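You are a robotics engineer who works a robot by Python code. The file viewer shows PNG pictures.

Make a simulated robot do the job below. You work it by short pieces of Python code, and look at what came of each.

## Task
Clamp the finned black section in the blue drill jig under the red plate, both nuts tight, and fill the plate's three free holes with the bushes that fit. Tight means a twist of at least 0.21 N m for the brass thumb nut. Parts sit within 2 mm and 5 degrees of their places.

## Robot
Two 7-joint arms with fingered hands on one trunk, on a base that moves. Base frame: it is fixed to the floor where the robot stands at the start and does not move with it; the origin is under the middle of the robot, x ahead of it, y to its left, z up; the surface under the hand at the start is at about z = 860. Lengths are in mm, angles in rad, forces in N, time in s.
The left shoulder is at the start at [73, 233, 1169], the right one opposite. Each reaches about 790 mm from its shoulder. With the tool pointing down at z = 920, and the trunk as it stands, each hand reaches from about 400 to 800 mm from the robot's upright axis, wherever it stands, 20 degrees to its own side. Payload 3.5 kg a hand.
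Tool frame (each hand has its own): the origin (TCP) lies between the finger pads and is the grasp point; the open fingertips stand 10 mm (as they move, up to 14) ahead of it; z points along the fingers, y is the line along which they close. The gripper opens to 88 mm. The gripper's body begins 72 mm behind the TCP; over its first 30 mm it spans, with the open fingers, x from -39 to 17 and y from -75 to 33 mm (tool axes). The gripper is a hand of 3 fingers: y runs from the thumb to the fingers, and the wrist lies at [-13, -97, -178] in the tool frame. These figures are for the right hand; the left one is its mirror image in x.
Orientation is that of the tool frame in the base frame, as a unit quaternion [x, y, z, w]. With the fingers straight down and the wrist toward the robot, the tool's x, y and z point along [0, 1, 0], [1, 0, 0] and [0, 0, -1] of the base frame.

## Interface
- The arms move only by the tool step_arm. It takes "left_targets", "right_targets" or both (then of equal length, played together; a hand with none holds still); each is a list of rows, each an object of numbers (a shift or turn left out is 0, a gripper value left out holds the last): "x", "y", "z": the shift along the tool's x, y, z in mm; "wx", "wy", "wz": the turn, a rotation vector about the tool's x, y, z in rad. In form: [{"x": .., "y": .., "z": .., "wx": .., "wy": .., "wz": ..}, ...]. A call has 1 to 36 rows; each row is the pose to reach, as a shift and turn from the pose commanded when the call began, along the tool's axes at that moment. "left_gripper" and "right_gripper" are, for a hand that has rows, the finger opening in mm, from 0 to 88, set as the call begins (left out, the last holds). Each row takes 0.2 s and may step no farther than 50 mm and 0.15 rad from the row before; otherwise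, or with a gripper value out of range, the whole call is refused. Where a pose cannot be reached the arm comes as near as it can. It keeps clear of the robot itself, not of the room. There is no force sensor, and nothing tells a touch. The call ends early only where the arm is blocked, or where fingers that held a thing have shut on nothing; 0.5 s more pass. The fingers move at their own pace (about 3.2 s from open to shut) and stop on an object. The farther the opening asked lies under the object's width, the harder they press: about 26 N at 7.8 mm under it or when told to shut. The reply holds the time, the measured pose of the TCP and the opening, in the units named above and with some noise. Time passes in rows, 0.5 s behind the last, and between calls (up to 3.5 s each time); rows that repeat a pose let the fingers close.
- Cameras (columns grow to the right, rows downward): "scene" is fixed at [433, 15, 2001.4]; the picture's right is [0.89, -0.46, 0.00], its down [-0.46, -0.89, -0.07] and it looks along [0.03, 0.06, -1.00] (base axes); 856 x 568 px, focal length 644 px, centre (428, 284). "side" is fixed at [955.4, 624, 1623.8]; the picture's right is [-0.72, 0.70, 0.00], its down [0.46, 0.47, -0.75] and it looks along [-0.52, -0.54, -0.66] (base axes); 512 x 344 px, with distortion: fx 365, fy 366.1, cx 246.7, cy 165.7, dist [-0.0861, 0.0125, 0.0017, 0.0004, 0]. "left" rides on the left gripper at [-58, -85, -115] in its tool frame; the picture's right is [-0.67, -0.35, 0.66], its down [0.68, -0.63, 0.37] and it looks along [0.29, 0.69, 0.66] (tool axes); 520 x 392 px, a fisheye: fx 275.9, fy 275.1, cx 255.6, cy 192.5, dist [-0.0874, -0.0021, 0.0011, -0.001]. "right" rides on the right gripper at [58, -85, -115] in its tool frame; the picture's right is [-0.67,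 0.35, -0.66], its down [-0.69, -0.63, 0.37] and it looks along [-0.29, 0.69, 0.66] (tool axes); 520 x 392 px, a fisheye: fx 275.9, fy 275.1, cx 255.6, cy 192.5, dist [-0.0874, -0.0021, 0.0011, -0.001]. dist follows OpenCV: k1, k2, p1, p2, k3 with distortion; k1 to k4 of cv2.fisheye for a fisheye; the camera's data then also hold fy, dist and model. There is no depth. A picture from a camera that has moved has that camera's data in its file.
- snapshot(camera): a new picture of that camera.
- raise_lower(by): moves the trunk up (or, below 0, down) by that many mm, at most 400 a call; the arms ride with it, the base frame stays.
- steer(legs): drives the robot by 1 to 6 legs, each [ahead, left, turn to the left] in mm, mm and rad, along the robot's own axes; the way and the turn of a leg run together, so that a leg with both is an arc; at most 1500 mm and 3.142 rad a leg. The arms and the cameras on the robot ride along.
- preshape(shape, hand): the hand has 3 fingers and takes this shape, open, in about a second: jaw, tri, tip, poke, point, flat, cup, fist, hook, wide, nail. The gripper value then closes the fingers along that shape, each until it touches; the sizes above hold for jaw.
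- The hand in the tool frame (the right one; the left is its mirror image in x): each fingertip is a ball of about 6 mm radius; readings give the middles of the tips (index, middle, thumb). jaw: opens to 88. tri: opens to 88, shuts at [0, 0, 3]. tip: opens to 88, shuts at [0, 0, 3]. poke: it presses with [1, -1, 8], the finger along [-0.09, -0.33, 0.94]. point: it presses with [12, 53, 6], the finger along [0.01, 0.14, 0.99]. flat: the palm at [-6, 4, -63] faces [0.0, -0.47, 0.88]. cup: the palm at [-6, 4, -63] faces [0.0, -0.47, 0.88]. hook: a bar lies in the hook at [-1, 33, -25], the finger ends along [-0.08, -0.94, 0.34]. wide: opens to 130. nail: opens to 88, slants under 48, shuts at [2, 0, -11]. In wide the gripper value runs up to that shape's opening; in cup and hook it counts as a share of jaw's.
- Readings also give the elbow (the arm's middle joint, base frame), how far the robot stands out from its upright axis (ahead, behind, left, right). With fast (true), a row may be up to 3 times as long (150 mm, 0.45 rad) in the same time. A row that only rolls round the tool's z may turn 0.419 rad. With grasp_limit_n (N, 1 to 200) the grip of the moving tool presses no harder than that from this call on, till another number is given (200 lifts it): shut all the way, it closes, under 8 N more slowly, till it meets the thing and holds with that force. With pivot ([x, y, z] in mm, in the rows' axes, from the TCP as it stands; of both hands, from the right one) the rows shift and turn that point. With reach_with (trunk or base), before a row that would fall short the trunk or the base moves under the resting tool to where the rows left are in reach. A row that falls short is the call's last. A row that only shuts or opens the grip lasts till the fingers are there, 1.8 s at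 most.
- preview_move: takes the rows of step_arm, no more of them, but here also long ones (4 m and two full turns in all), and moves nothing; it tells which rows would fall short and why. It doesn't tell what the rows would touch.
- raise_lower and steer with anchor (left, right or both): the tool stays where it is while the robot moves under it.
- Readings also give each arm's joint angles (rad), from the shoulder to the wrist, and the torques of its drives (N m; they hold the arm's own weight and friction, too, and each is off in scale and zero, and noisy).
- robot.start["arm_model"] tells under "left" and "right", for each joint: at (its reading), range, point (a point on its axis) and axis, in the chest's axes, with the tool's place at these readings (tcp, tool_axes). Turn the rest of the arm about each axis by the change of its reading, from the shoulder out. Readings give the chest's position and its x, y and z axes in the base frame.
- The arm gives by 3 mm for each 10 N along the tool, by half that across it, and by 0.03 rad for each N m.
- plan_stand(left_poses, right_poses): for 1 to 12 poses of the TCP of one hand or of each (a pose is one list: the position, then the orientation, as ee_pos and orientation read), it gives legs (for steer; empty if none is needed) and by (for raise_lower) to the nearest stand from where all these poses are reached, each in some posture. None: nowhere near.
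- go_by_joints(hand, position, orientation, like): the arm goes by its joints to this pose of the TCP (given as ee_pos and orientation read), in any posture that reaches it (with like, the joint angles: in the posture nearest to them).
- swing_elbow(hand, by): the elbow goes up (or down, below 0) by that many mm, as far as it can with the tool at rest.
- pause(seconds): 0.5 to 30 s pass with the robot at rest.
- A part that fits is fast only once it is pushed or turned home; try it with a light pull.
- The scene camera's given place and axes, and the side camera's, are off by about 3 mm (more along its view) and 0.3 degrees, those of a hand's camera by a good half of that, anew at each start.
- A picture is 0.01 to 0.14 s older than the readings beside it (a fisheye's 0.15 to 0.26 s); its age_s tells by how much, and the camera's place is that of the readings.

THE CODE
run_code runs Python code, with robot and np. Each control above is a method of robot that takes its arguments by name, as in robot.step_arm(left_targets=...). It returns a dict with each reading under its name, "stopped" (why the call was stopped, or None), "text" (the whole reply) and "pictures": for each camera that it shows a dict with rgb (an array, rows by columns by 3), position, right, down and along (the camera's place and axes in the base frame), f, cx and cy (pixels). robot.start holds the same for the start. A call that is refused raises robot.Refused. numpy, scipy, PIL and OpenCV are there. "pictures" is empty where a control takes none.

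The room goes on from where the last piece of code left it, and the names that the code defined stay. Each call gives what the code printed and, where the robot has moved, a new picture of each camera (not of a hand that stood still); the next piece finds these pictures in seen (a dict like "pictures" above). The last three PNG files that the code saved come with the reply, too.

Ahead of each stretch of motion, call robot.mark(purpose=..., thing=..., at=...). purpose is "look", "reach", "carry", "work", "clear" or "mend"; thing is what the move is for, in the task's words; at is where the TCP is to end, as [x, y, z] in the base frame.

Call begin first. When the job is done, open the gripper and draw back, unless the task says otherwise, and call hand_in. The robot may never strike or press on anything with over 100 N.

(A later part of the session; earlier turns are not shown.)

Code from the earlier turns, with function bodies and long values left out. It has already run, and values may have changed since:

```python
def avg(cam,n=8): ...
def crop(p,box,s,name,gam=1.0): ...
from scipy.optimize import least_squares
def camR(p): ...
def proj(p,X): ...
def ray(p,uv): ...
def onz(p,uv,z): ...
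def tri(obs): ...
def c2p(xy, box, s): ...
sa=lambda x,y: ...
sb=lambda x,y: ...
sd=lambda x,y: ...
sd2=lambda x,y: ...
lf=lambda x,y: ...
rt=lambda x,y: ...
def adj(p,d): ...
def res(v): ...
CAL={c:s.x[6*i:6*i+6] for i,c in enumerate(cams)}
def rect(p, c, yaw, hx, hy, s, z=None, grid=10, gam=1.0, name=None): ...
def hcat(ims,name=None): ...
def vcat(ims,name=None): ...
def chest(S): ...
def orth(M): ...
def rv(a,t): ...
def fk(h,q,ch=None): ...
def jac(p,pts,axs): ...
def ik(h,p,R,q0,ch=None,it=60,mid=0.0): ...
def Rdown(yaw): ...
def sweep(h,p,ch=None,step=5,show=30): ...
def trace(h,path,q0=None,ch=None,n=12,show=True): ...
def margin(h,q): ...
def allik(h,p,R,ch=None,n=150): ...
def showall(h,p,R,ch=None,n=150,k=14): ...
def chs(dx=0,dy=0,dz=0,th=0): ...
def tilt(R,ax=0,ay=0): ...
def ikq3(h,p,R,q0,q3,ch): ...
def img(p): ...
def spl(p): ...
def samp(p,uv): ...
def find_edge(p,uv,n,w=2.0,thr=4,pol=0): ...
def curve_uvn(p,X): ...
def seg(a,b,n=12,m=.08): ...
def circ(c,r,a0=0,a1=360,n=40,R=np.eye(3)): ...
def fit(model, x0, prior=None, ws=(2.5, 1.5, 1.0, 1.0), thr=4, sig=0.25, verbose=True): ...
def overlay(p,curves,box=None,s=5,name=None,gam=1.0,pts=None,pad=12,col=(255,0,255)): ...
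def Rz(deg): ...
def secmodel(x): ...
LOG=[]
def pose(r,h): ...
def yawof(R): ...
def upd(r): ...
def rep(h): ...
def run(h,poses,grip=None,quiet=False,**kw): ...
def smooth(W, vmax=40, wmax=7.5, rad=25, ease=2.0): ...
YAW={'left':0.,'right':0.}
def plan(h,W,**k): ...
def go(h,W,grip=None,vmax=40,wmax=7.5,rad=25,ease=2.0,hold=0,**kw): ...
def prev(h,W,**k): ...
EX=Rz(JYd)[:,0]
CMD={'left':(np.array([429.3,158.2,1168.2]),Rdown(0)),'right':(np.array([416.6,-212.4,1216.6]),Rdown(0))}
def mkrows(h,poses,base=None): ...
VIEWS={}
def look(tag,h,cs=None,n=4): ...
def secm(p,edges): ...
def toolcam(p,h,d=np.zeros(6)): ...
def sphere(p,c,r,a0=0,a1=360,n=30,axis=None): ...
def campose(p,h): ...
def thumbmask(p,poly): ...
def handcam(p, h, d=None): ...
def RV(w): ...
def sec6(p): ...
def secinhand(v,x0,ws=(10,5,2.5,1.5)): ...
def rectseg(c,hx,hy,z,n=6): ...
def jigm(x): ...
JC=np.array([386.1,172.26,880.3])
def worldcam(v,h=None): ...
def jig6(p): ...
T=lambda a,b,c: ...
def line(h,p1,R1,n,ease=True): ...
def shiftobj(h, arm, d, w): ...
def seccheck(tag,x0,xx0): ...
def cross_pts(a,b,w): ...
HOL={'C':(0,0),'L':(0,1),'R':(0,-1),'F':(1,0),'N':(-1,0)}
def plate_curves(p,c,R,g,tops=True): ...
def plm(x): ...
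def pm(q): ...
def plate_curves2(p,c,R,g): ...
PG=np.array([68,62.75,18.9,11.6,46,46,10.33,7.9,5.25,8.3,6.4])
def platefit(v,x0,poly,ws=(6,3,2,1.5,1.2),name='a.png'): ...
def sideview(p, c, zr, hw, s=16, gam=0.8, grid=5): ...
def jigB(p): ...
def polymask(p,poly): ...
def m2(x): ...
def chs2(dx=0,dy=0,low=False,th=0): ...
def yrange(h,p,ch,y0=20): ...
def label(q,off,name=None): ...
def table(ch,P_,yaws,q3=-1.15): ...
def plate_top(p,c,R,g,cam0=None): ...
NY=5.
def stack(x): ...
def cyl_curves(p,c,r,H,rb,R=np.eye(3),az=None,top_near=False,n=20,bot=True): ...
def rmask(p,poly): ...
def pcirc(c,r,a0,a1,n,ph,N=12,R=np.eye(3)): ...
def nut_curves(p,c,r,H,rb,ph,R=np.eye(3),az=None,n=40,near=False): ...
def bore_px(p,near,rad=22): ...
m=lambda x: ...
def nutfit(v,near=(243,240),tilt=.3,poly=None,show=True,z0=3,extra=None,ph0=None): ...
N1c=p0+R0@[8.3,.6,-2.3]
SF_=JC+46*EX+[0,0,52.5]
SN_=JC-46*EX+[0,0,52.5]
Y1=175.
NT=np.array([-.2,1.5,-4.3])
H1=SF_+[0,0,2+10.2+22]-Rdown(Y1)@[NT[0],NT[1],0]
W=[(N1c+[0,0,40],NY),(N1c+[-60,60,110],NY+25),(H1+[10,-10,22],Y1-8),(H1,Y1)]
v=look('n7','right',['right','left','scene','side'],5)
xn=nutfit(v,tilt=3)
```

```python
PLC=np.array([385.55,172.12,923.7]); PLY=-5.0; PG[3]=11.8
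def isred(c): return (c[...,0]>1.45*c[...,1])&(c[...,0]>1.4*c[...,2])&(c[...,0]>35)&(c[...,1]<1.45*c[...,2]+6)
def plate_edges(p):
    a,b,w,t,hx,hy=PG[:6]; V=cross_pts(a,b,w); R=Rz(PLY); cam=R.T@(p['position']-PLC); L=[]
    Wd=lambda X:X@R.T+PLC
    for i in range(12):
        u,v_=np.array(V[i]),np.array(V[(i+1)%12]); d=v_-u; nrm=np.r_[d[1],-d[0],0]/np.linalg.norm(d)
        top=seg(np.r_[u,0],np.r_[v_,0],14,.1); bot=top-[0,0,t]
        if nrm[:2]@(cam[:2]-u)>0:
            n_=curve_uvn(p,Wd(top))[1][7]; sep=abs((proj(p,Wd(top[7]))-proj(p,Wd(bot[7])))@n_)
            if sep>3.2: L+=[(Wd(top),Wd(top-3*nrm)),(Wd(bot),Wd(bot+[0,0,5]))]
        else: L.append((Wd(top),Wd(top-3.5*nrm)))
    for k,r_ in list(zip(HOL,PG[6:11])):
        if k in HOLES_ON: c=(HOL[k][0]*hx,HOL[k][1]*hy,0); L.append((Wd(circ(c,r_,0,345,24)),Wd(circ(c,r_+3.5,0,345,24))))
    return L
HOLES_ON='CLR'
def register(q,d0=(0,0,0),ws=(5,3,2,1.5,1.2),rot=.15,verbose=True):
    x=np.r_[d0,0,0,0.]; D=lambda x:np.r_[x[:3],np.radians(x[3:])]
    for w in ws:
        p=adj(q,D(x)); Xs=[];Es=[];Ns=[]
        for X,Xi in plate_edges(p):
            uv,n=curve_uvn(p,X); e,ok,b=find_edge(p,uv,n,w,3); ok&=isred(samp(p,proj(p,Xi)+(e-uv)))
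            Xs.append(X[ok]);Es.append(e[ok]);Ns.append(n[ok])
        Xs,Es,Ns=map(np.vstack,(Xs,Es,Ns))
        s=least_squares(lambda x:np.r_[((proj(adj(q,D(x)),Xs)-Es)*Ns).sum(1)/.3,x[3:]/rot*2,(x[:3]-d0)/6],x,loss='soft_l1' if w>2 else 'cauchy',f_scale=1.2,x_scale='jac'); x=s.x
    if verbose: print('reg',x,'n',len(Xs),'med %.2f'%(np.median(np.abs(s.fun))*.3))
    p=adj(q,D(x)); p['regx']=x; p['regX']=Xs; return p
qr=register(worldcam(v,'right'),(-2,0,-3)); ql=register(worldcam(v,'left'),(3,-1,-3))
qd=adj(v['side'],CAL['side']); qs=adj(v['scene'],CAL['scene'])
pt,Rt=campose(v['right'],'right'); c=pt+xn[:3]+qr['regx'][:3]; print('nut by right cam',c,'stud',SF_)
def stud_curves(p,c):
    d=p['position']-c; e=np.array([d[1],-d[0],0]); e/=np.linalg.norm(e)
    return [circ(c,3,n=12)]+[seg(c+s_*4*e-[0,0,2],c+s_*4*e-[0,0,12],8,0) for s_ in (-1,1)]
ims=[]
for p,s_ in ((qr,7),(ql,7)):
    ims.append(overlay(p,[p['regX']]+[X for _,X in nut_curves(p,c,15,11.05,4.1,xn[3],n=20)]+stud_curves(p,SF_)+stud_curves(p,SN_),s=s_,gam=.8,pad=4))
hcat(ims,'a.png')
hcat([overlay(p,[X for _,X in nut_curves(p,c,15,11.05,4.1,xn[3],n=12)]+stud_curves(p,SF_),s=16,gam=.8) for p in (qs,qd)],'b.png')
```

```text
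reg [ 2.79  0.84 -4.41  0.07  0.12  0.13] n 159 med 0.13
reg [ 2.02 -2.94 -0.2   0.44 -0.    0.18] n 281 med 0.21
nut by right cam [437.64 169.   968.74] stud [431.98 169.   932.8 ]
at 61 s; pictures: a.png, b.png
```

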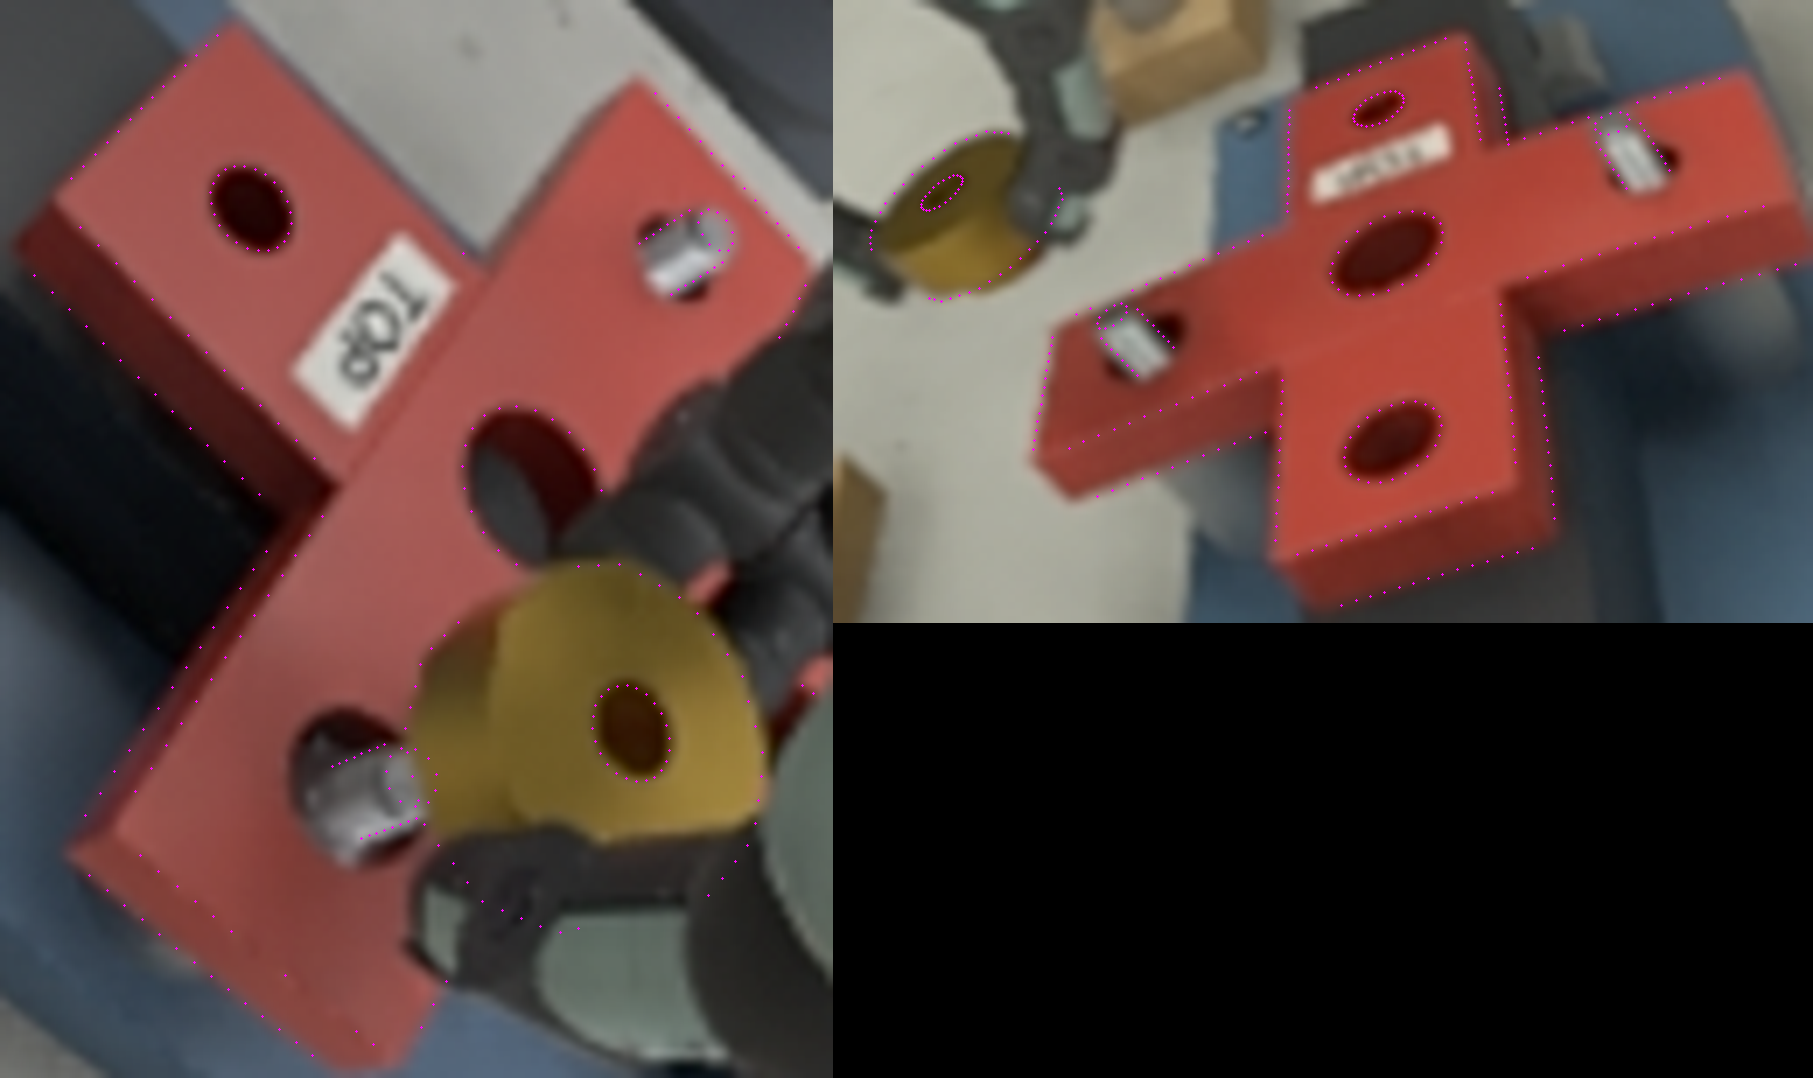

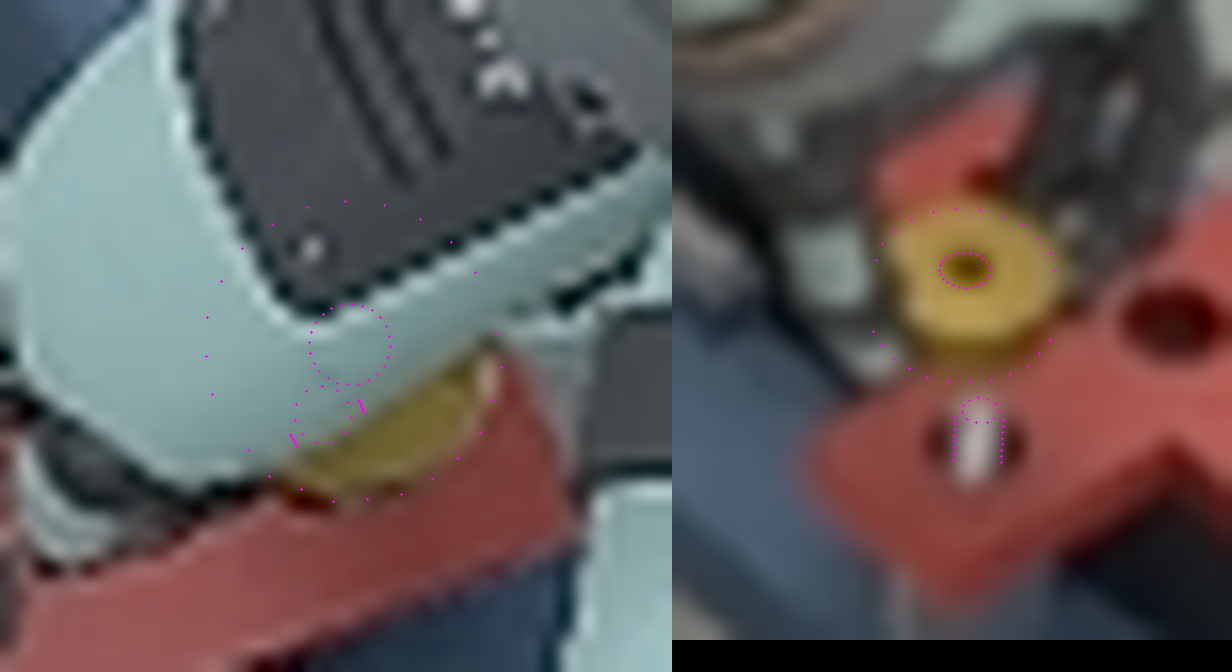

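```python
def isyel(c): return ((c[...,0]-c[...,2])>0.35*c[...,0])&(c[...,1]>0.6*c[...,0])
def nutjoint(ps,c0,ph,ws=(2,1.5,1.2),tilt=2,rfree=.15,verbose=True):
    x=np.r_[c0,ph,0,0,15.]; x0=x.copy(); az=[np.degrees(np.arctan2(*(p['position']-c0)[[1,0]])) for p in ps]
    def cur(x,p,a,dr=0): return [X for _,X in nut_curves(p,x[:3],x[6]-dr,11.05,4.1+dr,x[3],R=RV([x[4],x[5],0]),az=a,n=36)]
    for w in ws:
        M=[]
        for p,a in zip(ps,az):
            for X,Xi in zip(cur(x,p,a),cur(x,p,a,4)):
                uv,n=curve_uvn(p,X); e,ok,b=find_edge(p,uv,n,w,3); ok&=isyel(samp(p,proj(p,Xi))); M.append((e,n,ok))
        def f(x):
            U=[proj(p,X) for p,a in zip(ps,az) for X in cur(x,p,a)]
            return np.concatenate([(((u-e)*n).sum(1)/.25)[ok] for u,(e,n,ok) in zip(U,M)]+[(x-x0)/[9,9,9,20,tilt,tilt,rfree]])
        s=least_squares(f,x,loss='cauchy',f_scale=1.3,x_scale='jac'); x=s.x
    if verbose: print('nut joint',x,'sd',np.sqrt(np.diag(np.linalg.pinv(s.jac.T@s.jac))))
    return x
xj_=nutjoint([qr,ql],c,xn[3])
def tilev(p,c,hw=10,zr=(-18,8),s=24): return sideview(p,c,zr,hw,s=s,gam=.9,grid=2)
q0s=adj(VIEWS['n0']['scene'],CAL['scene'])
vcat([hcat([tilev(qr,C),tilev(ql,C),rect(q0s,C,0,10,13,24,grid=2)]) for C in (SF_,SN_)],'a.png')
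for p in (qr,ql):
    d=SF_-p['position']; print(np.array([d[1],-d[0]])/np.hypot(d[0],d[1]),d)
```

```text
nut joint [436.98 169.1  968.65  -2.92   0.72   0.64  14.98] sd [0.05 0.05 0.04 0.99 0.31 0.36 0.05]
[0.6 0.8] [ -90.58   68.16 -150.46]
[-0.91 -0.42] [ 117.06 -252.18 -152.2 ]
at 61 s; pictures: a.png
```

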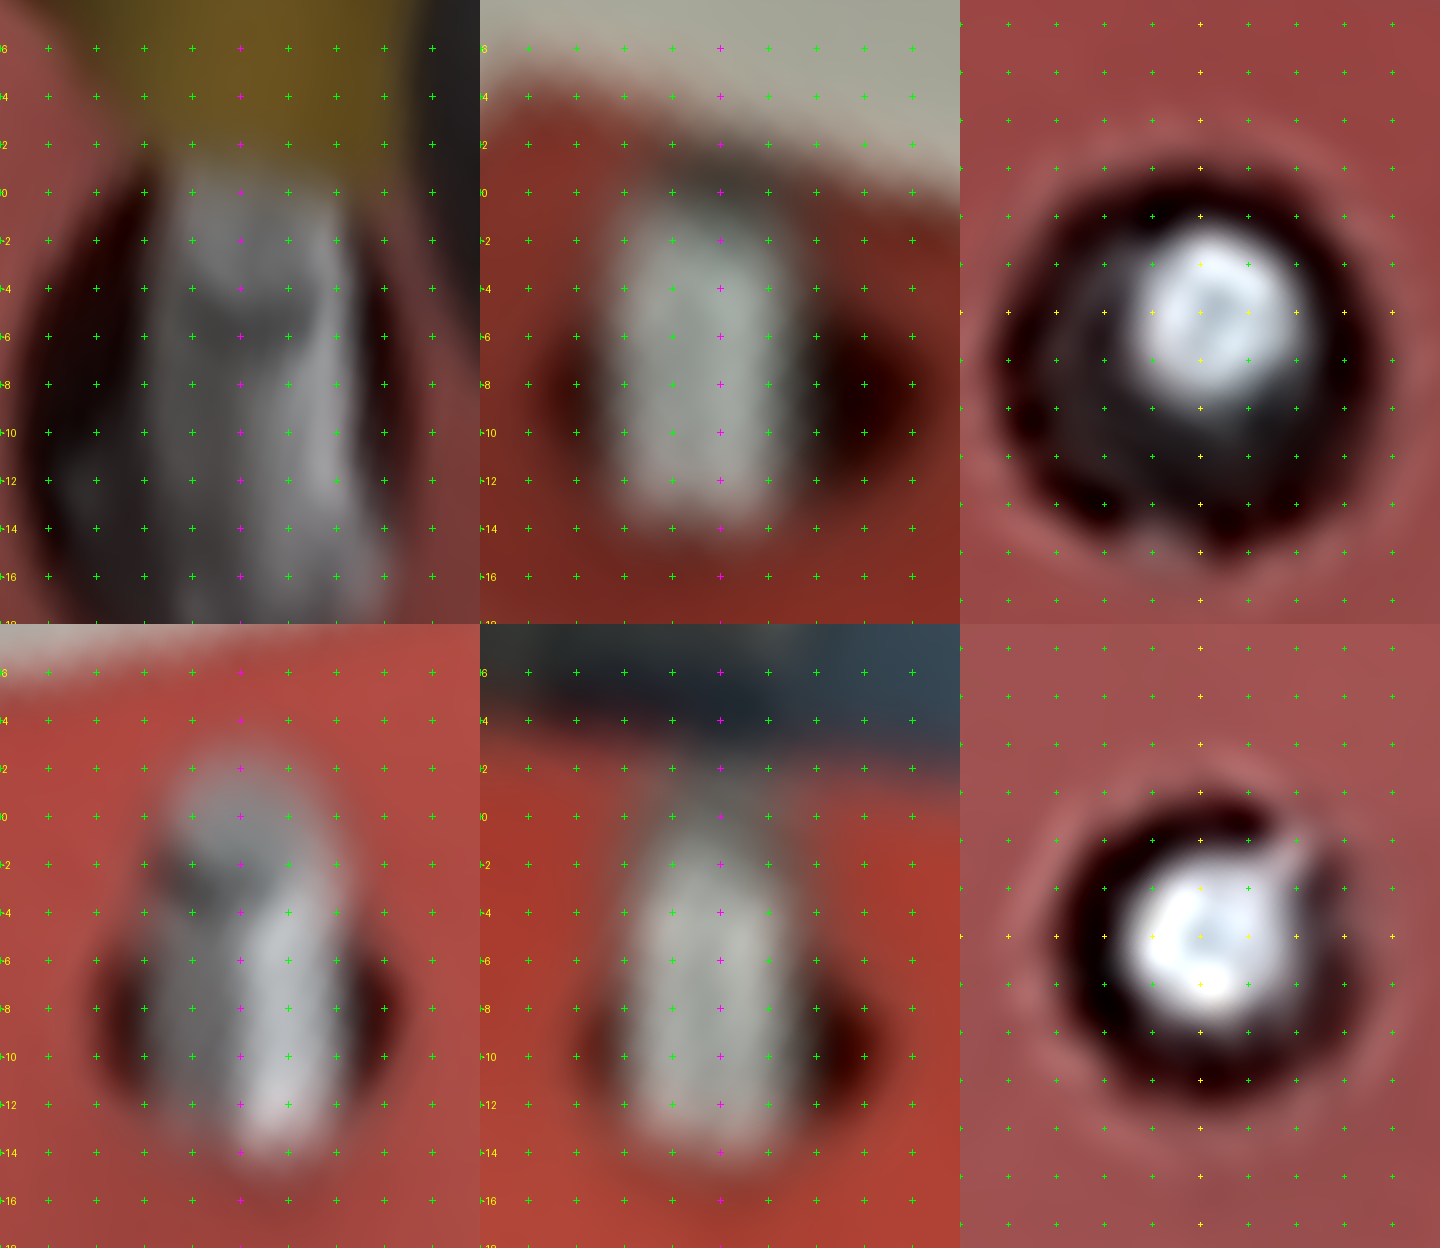

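```python
SF_=np.array([432.7,169.0,932.8]); SN_=np.array([340.6,175.55,932.8])
p0,R0=CMD['right']; p1=p0+[-4.3,-.15,-18.5]
r=run('right',line('right',p1,R0,4))
```

```text
t=62.4 right pos [429.5 168.  947.6] yaw 174.9 err [ 0.34 -0.52 -0.9 ] rot [-0.41 -0.06 -0.11] open 22.0 stopped None
   q [ 1.34  0.06 -1.08  0.73  2.57 -2.34 -1.25] tq [19.54  3.48  2.18  2.23  0.41  0.07  0.1 ] tips [[4.7, 17.9, 3.0], [-10.4, 16.3, 2.1], [0.4, -18.0, 2.3]]
at 62 s; pictures: scene, right, side
```

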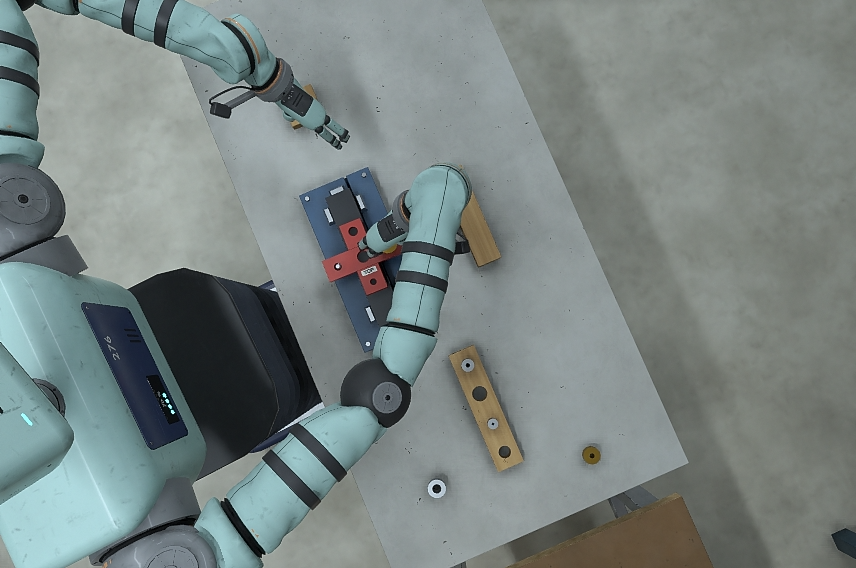

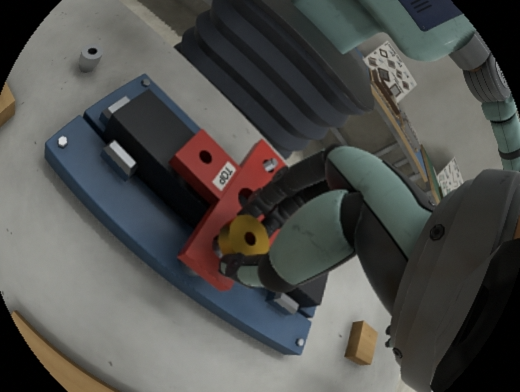

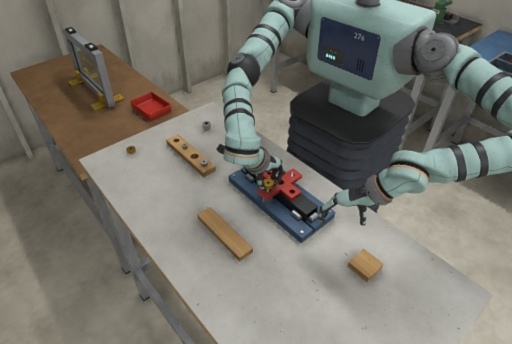

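```python
REG={'right':qr['regx'][:3],'left':ql['regx'][:3]}
def nutcheck(tag,St,n=4,show=True,tilt=3):
    v=look(tag,'right',['right','left'],n); xn=nutfit(v,tilt=tilt,show=False)
    qr=register(worldcam(v,'right'),REG['right'],ws=(7,5,3,2,1.5,1.2)); ql=register(worldcam(v,'left'),REG['left'])
    pt,Rt=campose(v['right'],'right'); c=pt+xn[:3]+qr['regx'][:3]
    x=nutjoint([qr,ql],c,xn[3],tilt=tilt); tcp=pt+qr['regx'][:3]
    print('nut top - stud tip',x[:3]-St,'(right only',c-St,') over plate %.2f'%(x[2]-PLC[2]),'tcp-cmd',tcp-CMD['right'][0],'nut in tool',Rt.T@(x[:3]-tcp))
    if show: hcat([overlay(p,[X for _,X in nut_curves(p,x[:3],15,11.05,4.1,x[3],R=RV([x[4],x[5],0]),n=14)],s=s_,gam=.8,pad=pad) for p,s_,pad in ((qr,7,35),(ql,12,18))],'a.png')
    v['qr'],v['ql'],v['nut'],v['tcp']=qr,ql,x,tcp
    return v,x
v,x=nutcheck('n8',SF_)
```

```text
nut: rel [-0.4  -0.24  4.34] tool [ 0.28  0.37 -4.34] phase 0.0 tilt [1.74 0.51] world [429.73 167.83 954.65] res 0.28
reg [ 3.7   1.94 -4.59 -0.02  0.24  0.32] n 181 med 0.13
reg [ 1.83 -3.61  0.26  0.53  0.07  0.29] n 270 med 0.19
nut joint [432.52 169.14 950.4   -1.27   3.13  -0.37  15.  ] sd [0.06 0.06 0.05 0.93 0.36 0.46 0.05]
nut top - stud tip [-0.18  0.14 17.6 ] (right only [ 0.73  0.78 17.26] ) over plate 26.70 tcp-cmd [ 4.67  1.5  -2.77] nut in tool [ 0.99  1.21 -4.67]
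at 62 s; pictures: a.png
```

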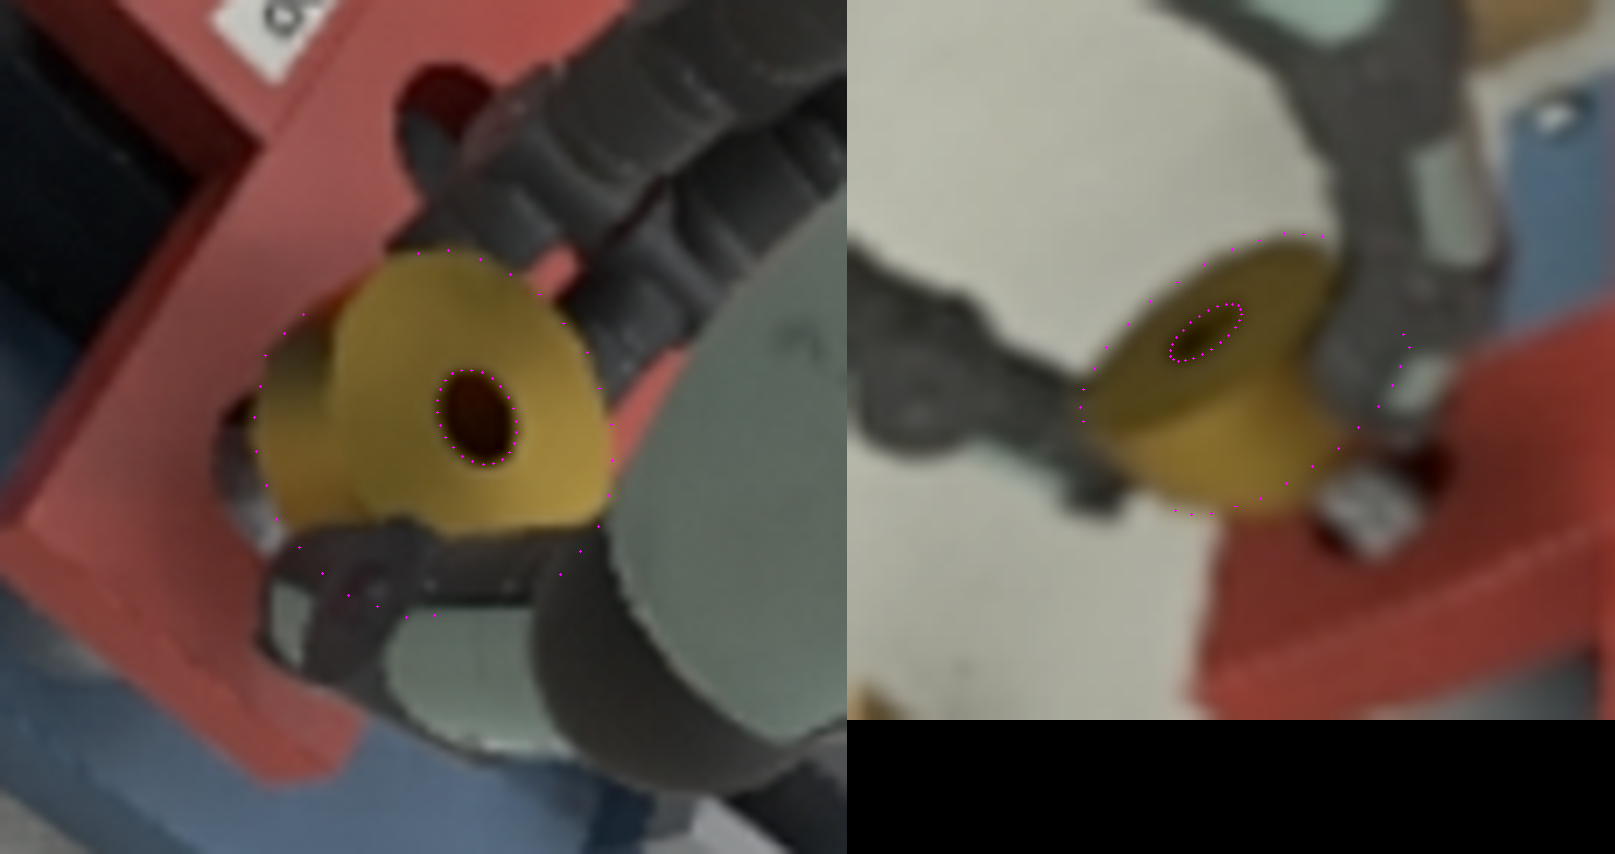

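```python
p0,R0=CMD['right']
p1,R1=shiftobj('right',np.array([-.7,-.5,4.5]),[-.1,-.35,-6.8],[-1.7,0,0])
r=run('right',[(p1+[0,0,z],R1) for z in (5.8,4,2,.6,0)])
```

```text
t=63.5 right pos [429.1 169.1 942. ] yaw 175.1 err [0.04 1.07 0.31] rot [-0.33  0.01  0.06] open 21.9 stopped None
   q [ 1.35  0.03 -1.09  0.68  2.56 -2.35 -1.26] tq [18.82  4.61  1.69  1.71  0.07 -0.26  0.11] tips [[5.1, 16.1, 2.9], [-10.4, 16.3, 2.1], [0.4, -18.0, 2.3]]
at 64 s; pictures: scene, right, side
```

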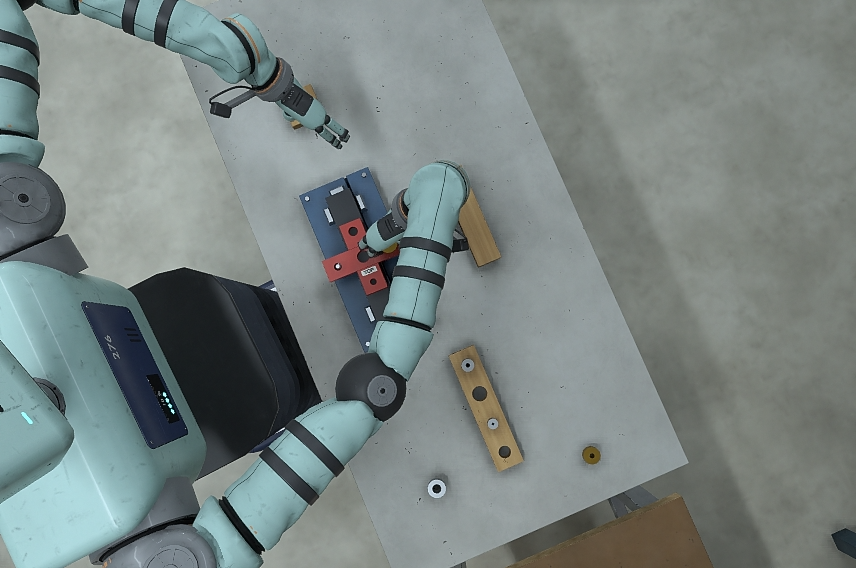

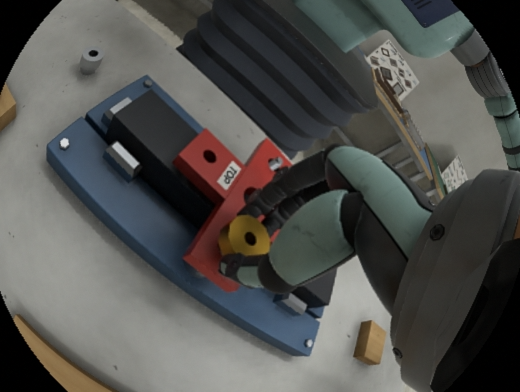

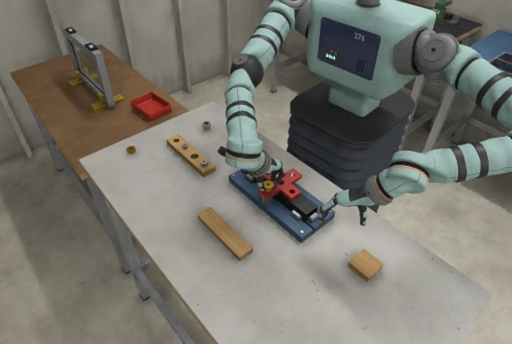

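```python
v,x=nutcheck('n9',SF_)
```

```text
nut: rel [ 0.1  -0.36  5.17] tool [ 0.52 -0.14 -5.15] phase 28.6 tilt [ 2.76 -0.5 ] world [429.07 166.91 949.49] res 0.28
reg [ 4.27  1.65 -3.76  0.01  0.2   0.3 ] n 169 med 0.11
reg [ 2.1  -1.87 -0.91  0.48  0.16  0.19] n 265 med 0.20
nut joint [432.24 168.38 945.46  -1.36   3.03  -0.24  15.03] sd [0.07 0.05 0.05 0.95 0.35 0.46 0.05]
nut top - stud tip [-0.46 -0.62 12.66] (right only [ 0.65 -0.45 12.93] ) over plate 21.76 tcp-cmd [ 4.19  0.88 -1.12] nut in tool [ 0.78  0.95 -4.87]
at 64 s; pictures: a.png
```

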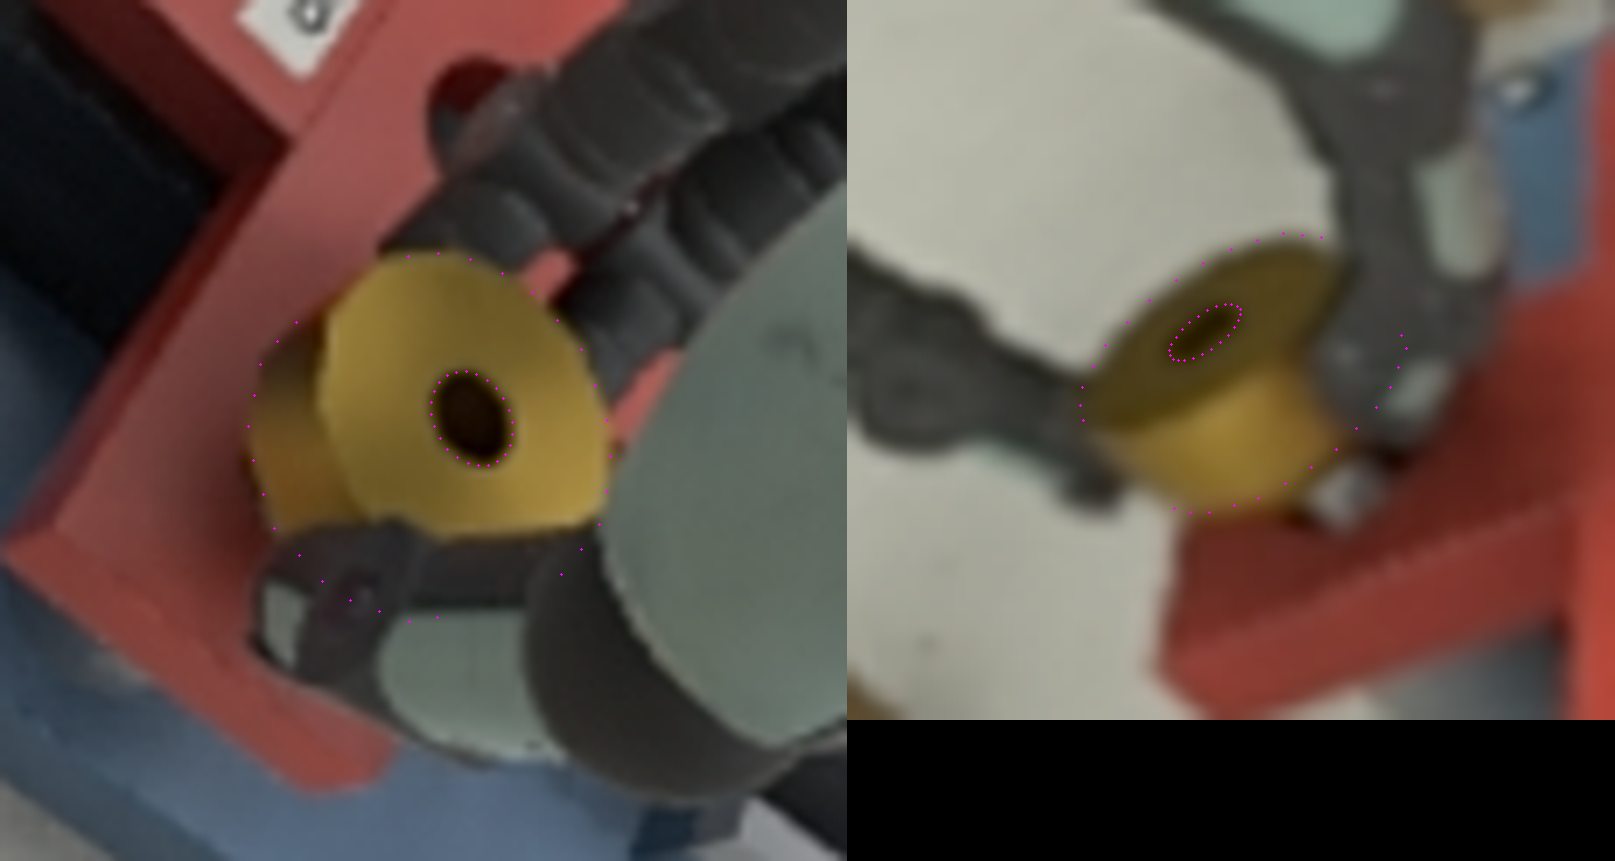

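```python
p0,R0=CMD['right']; NT=np.array([.3,.4,0.])
AXc=p0+R0@NT+[.2,.5,0]      # stud axis in my command frame
robot.mark(purpose='work',thing='brass thumb nut',at=AXc.tolist())
def yawseq(y0,y1,step=20,ease=1.5):
    L=abs(y1-y0)/step; n=max(2,int(np.ceil(L+ease))); e=min(ease,n/2); t=np.arange(1,n+1.); vv=1/(n-e)
    return np.where(t<e,vv*t*t/(2*e),np.where(t>n-e,1-vv*(n-t)**2/(2*e),vv*(t-e/2)))
ps=[]
for u in yawseq(175,105,8):
    R=RV([-1.7*(1-u),0,0])@Rdown(175-70*u); ps.append((AXc-R@NT-[0,0,.2*u],R))
r=run('right',ps); YAW['right']=105.
```

```text
t=66.0 right pos [428.9 169.  942. ] yaw 105.2 err [-0.33  1.04  0.51] rot [0.   0.   0.17] open 21.4 stopped None
   q [ 1.09  0.45 -1.05  1.45  1.95 -1.35 -0.44] tq [17.12  5.09  3.42  2.32  0.05 -0.26  0.1 ] tips [[5.9, 16.9, 3.1], [-9.0, 16.2, 2.5], [-0.5, -16.4, 2.6]]
at 66 s; pictures: scene, right, side
```

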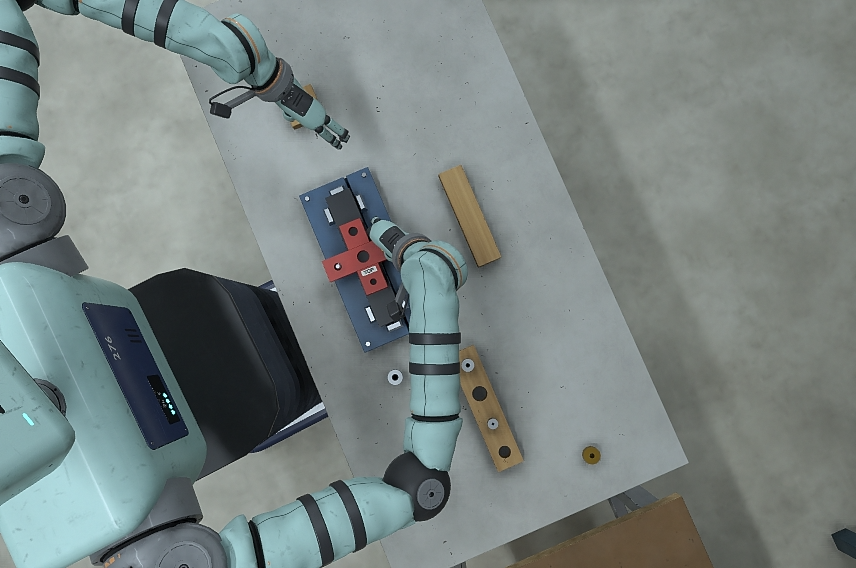

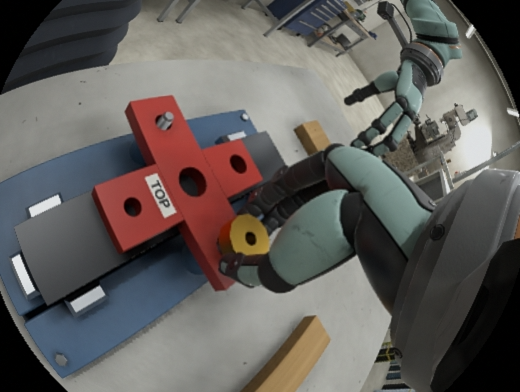

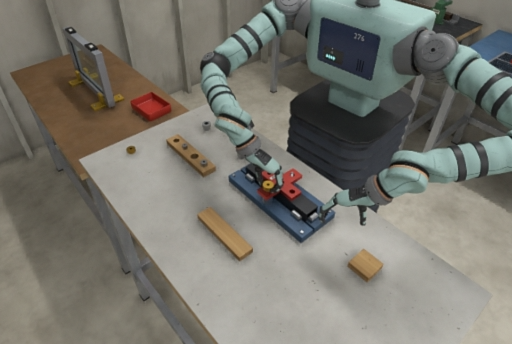

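```python
v,x=nutcheck('n10',SF_)
```

```text
nut: rel [-0.13  0.95  4.13] tool [-0.13  0.94 -4.13] phase 21.0 tilt [0.85 0.48] world [428.28 168.89 947.47] res 0.28
reg [ 9.27 -0.86 -2.29 -0.33 -0.    2.76] n 234 med 0.14
reg [ 2.12 -2.18 -2.21  0.32  0.08  0.18] n 268 med 0.20
nut joint [438.57 168.9  943.54  -3.82   1.09   4.57  14.86] sd [0.13 0.14 0.12 3.68 0.58 1.61 0.12]
nut top - stud tip [ 5.87 -0.1  10.74] (right only [ 4.85 -0.97 12.38] ) over plate 19.84 tcp-cmd [ 8.45 -0.87 -0.44] nut in tool [-1.33  1.51 -2.5 ]
at 66 s; pictures: a.png
```

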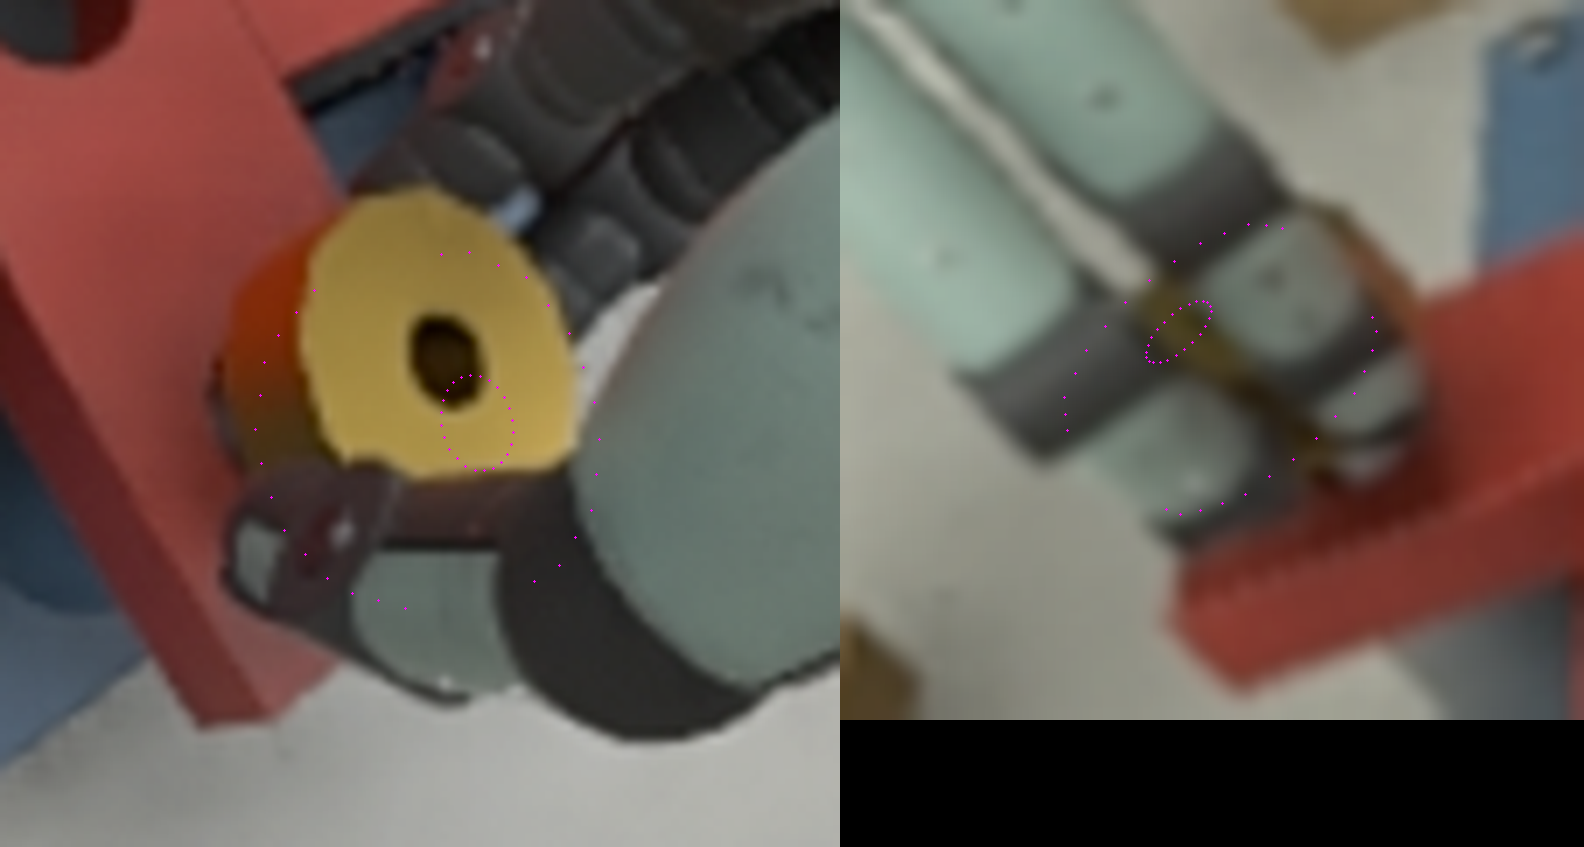

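```python
for i in range(4):
    p=robot.snapshot(camera='right')['pictures']['right']; print(p['age_s'],p['position'],yawof(campose(p,'right')[1]),np.abs(p['rgb']-v['right']['f32']).mean())
print([ (l['time']) for l in LOG])
def nutcheck(tag,St,n=4,show=True,tilt=3,useleft=True,v=None):
    v=v or look(tag,'right',['right','left'],n); xn=nutfit(v,tilt=tilt,show=False)
    q0=worldcam(v,'right'); qr=register(q0,REG['right'],ws=(7,5,3,2,1.5,1.2)); ql=register(worldcam(v,'left'),REG['left'])
    pt,Rt=campose(v['right'],'right'); D=RV(qr['regx'][3:]); T=lambda X:qr['position']+D@(X-q0['position'])
    c=T(pt+xn[:3]); tcp=T(pt); Rt=D@Rt
    x=nutjoint([qr,ql] if useleft else [qr],c,xn[3],tilt=tilt,rfree=.15 if useleft else .001)
    print('nut top - stud tip',x[:3]-St,'(right only',c-St,') over plate %.2f'%(x[2]-PLC[2]),'tcp-cmd',tcp-v['cmd'][0],'nut in tool',Rt.T@(x[:3]-tcp),'yaw %.1f'%yawof(Rt))
    d=x[:3]-qr['position']; t=((St-qr['position'])[:2]@d[:2])/(d[:2]@d[:2]); e=qr['position']+t*d
    print('if on the axis: over plate %.2f'%(e[2]-PLC[2]),'side miss',(e-St)[:2],'phase %.1f'%(x[3]%30))
    if show: hcat([overlay(p,[X for _,X in nut_curves(p,x[:3],15,11.05,4.1,x[3],R=RV([x[4],x[5],0]),n=14)],s=s_,gam=.8,pad=pad) for p,s_,pad in ((qr,7,35),(ql,12,18))],'a.png')
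    v['qr'],v['ql'],v['nut'],v['tcp'],v['hax']=qr,ql,x,tcp,e[2]-PLC[2]
    return v,x
REG['right']=np.array([4,1,-3.])
_=nutcheck('n9',SF_,v=VIEWS['n9'])
v,x=nutcheck('n10',SF_,useleft=False,v=VIEWS['n10'])
```

```text
0.219 [ 394.6   70.8 1058.6] 105.13073460679665 1.9392415620094192
0.219 [ 394.6   70.8 1058.6] 105.13073460679665 5.705199339351125
0.219 [ 394.6   70.8 1058.6] 105.13073460679665 4.412824600994244
0.219 [ 394.6   70.8 1058.6] 105.13073460679665 2.7157018576661436
[2.0, 4.9, 6.1, 8.0, 9.5, 15.8, 18.1, 19.4, 20.9, 22.1, 27.2, 28.4, 29.9, 34.6, 36.7, 37.1, 38.6, 40.5, 42.3, 46.8, 48.6, 51.1, 52.7, 53.4, 55.1, 60.7, 62.4, 63.5, 66.0]
nut: rel [ 0.1  -0.36  5.17] tool [ 0.52 -0.14 -5.15] phase 28.6 tilt [ 2.76 -0.5 ] world [429.07 166.91 949.49] res 0.28
reg [ 4.27  1.65 -3.75  0.01  0.2   0.3 ] n 169 med 0.11
reg [ 2.1  -1.87 -0.91  0.48  0.16  0.19] n 265 med 0.20
nut joint [432.24 168.38 945.45  -1.01   2.99  -0.19  15.02] sd [0.07 0.05 0.05 0.95 0.35 0.46 0.05]
nut top - stud tip [-0.46 -0.62 12.65] (right only [-0.1  -0.88 13.24] ) over plate 21.75 tcp-cmd [ 3.42  0.45 -0.81] nut in tool [ 0.27  0.24 -4.57] yaw 175.4
if on the axis: over plate 21.75 side miss [-0.46 -0.62] phase 29.0
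nut: rel [-0.13  0.95  4.13] tool [-0.13  0.94 -4.13] phase 21.0 tilt [0.85 0.48] world [428.28 168.89 947.47] res 0.28
reg [ 9.27 -0.86 -2.28 -0.33 -0.    2.76] n 234 med 0.14
reg [ 2.12 -2.18 -2.21  0.32  0.08  0.18] n 268 med 0.20
nut joint [432.22 167.82 945.82  -4.97  -0.17   0.53  15.  ] sd [0.19 0.71 0.77 1.47 0.57 0.67 0.  ]
nut top - stud tip [-0.48 -1.18 13.02] (right only [-0.16 -0.04 11.79] ) over plate 22.12 tcp-cmd [ 3.48  0.03 -1.03] nut in tool [ 0.52 -0.06 -5.36] yaw 107.9
if on the axis: over plate 20.78 side miss [-0.12  0.04] phase 25.0
at 66 s; pictures: a.png
```

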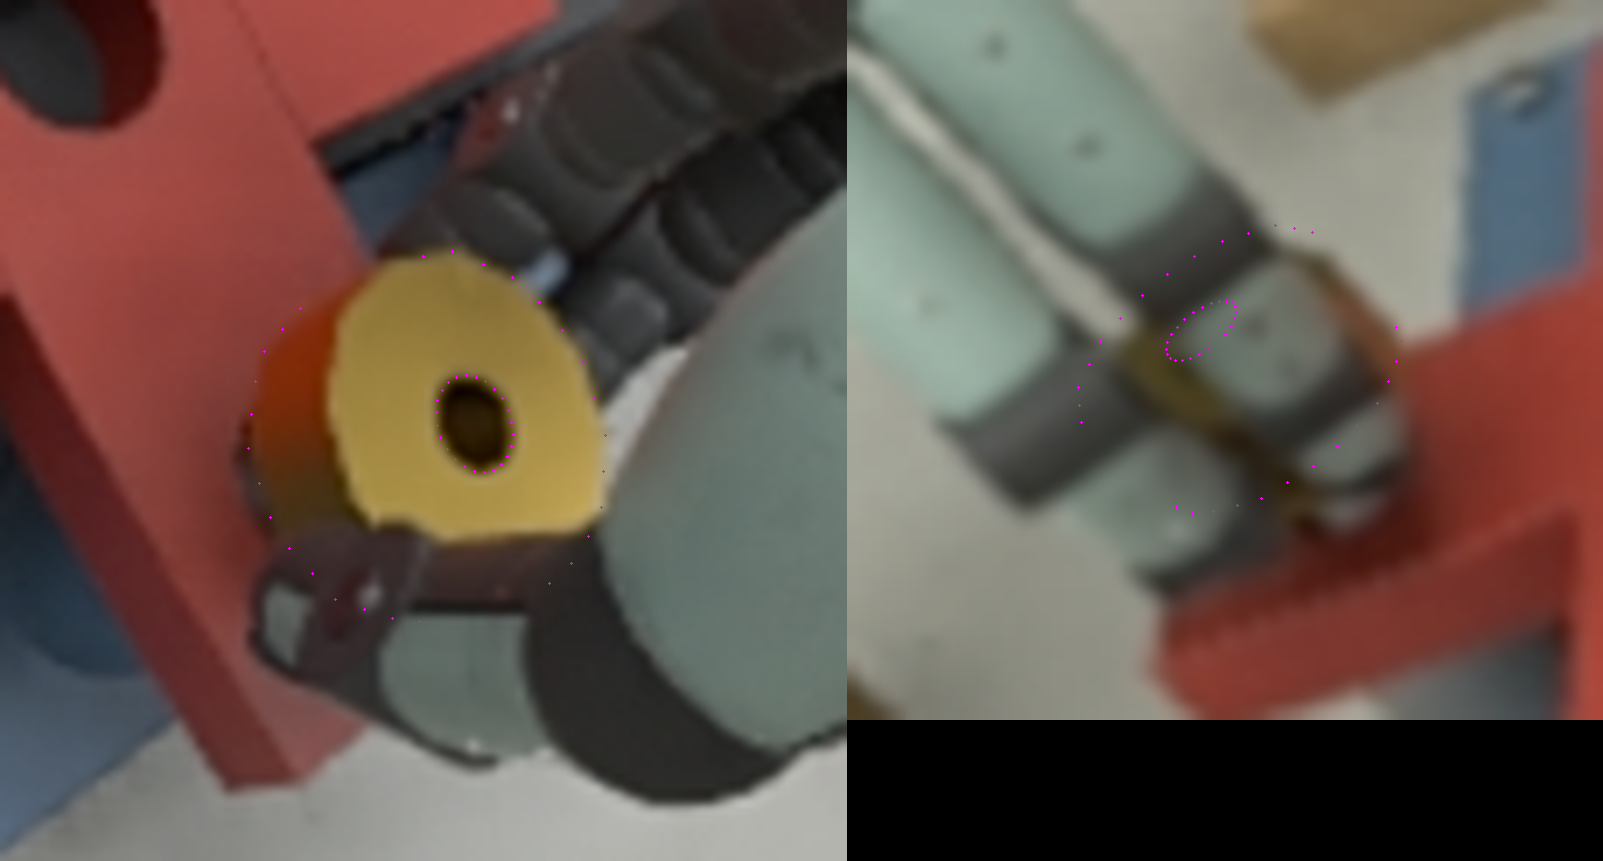

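```python
def rollseq(y0,y1,step):
    u=list(yawseq(y0,y1,step,2.0)); u=u[:-1]+[1-0.25*(1-u[-2])*0.3,1.0]
    return np.array(u)
def roll(y1,dz=0,step=18,grip=None,dxy=(0,0),soft=True,**kw):
    p0=CMD['right'][0]; y0=YAW['right']; U=rollseq(y0,y1,step) if soft else yawseq(y0,y1,step,2.0)
    ps=[(p0+u*np.array([dxy[0],dxy[1],dz]),Rdown(y0+(y1-y0)*u)) for u in U]
    r=run('right',ps,grip,**kw); YAW['right']=y1; return r
try: r=roll(-5,-.5,step=14)
except robot.Refused as e:
    print(e); r=roll(-5,0,step=14)
v,x=nutcheck('n11',SF_)
```

```text
t=68.3 right pos [428.6 169.3 941.5] yaw -5.1 err [-0.63  1.34  0.51] rot [ 0.25  0.07 -0.11] open 21.2 stopped None
   q [ 0.92  0.22 -1.05  1.77  1.03 -2.22  2.18] tq [13.4   0.23  2.43  2.55 -0.21 -0.65  0.03] tips [[5.9, 16.9, 3.1], [-9.1, 15.5, 3.1], [1.7, -18.4, 1.2]]
nut: rel [0.43 1.03 4.29] tool [ 1.08  0.33 -4.29] phase 29.6 tilt [ 0.32 -0.26] world [430.12 168.83 947.42] res 0.28
reg [-0.62 -2.81 -3.93 -0.03 -0.35  1.93] n 225 med 0.11
reg [ 0.58 -1.67 -1.06  0.48  0.02  0.4 ] n 261 med 0.21
nut joint [432.89 168.54 943.43  -2.07   0.43  -1.17  15.08] sd [0.09 0.08 0.11 1.17 0.33 0.46 0.06]
nut top - stud tip [ 0.19 -0.46 10.63] (right only [-0.27 -0.13 11.25] ) over plate 19.73 tcp-cmd [ 2.83 -0.14 -1.24] nut in tool [ 0.78  0.8  -3.67] yaw -3.1
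if on the axis: over plate 20.17 side miss [-0.15 -0.21] phase 27.9
at 68 s; pictures: scene, right, side, a.png
```

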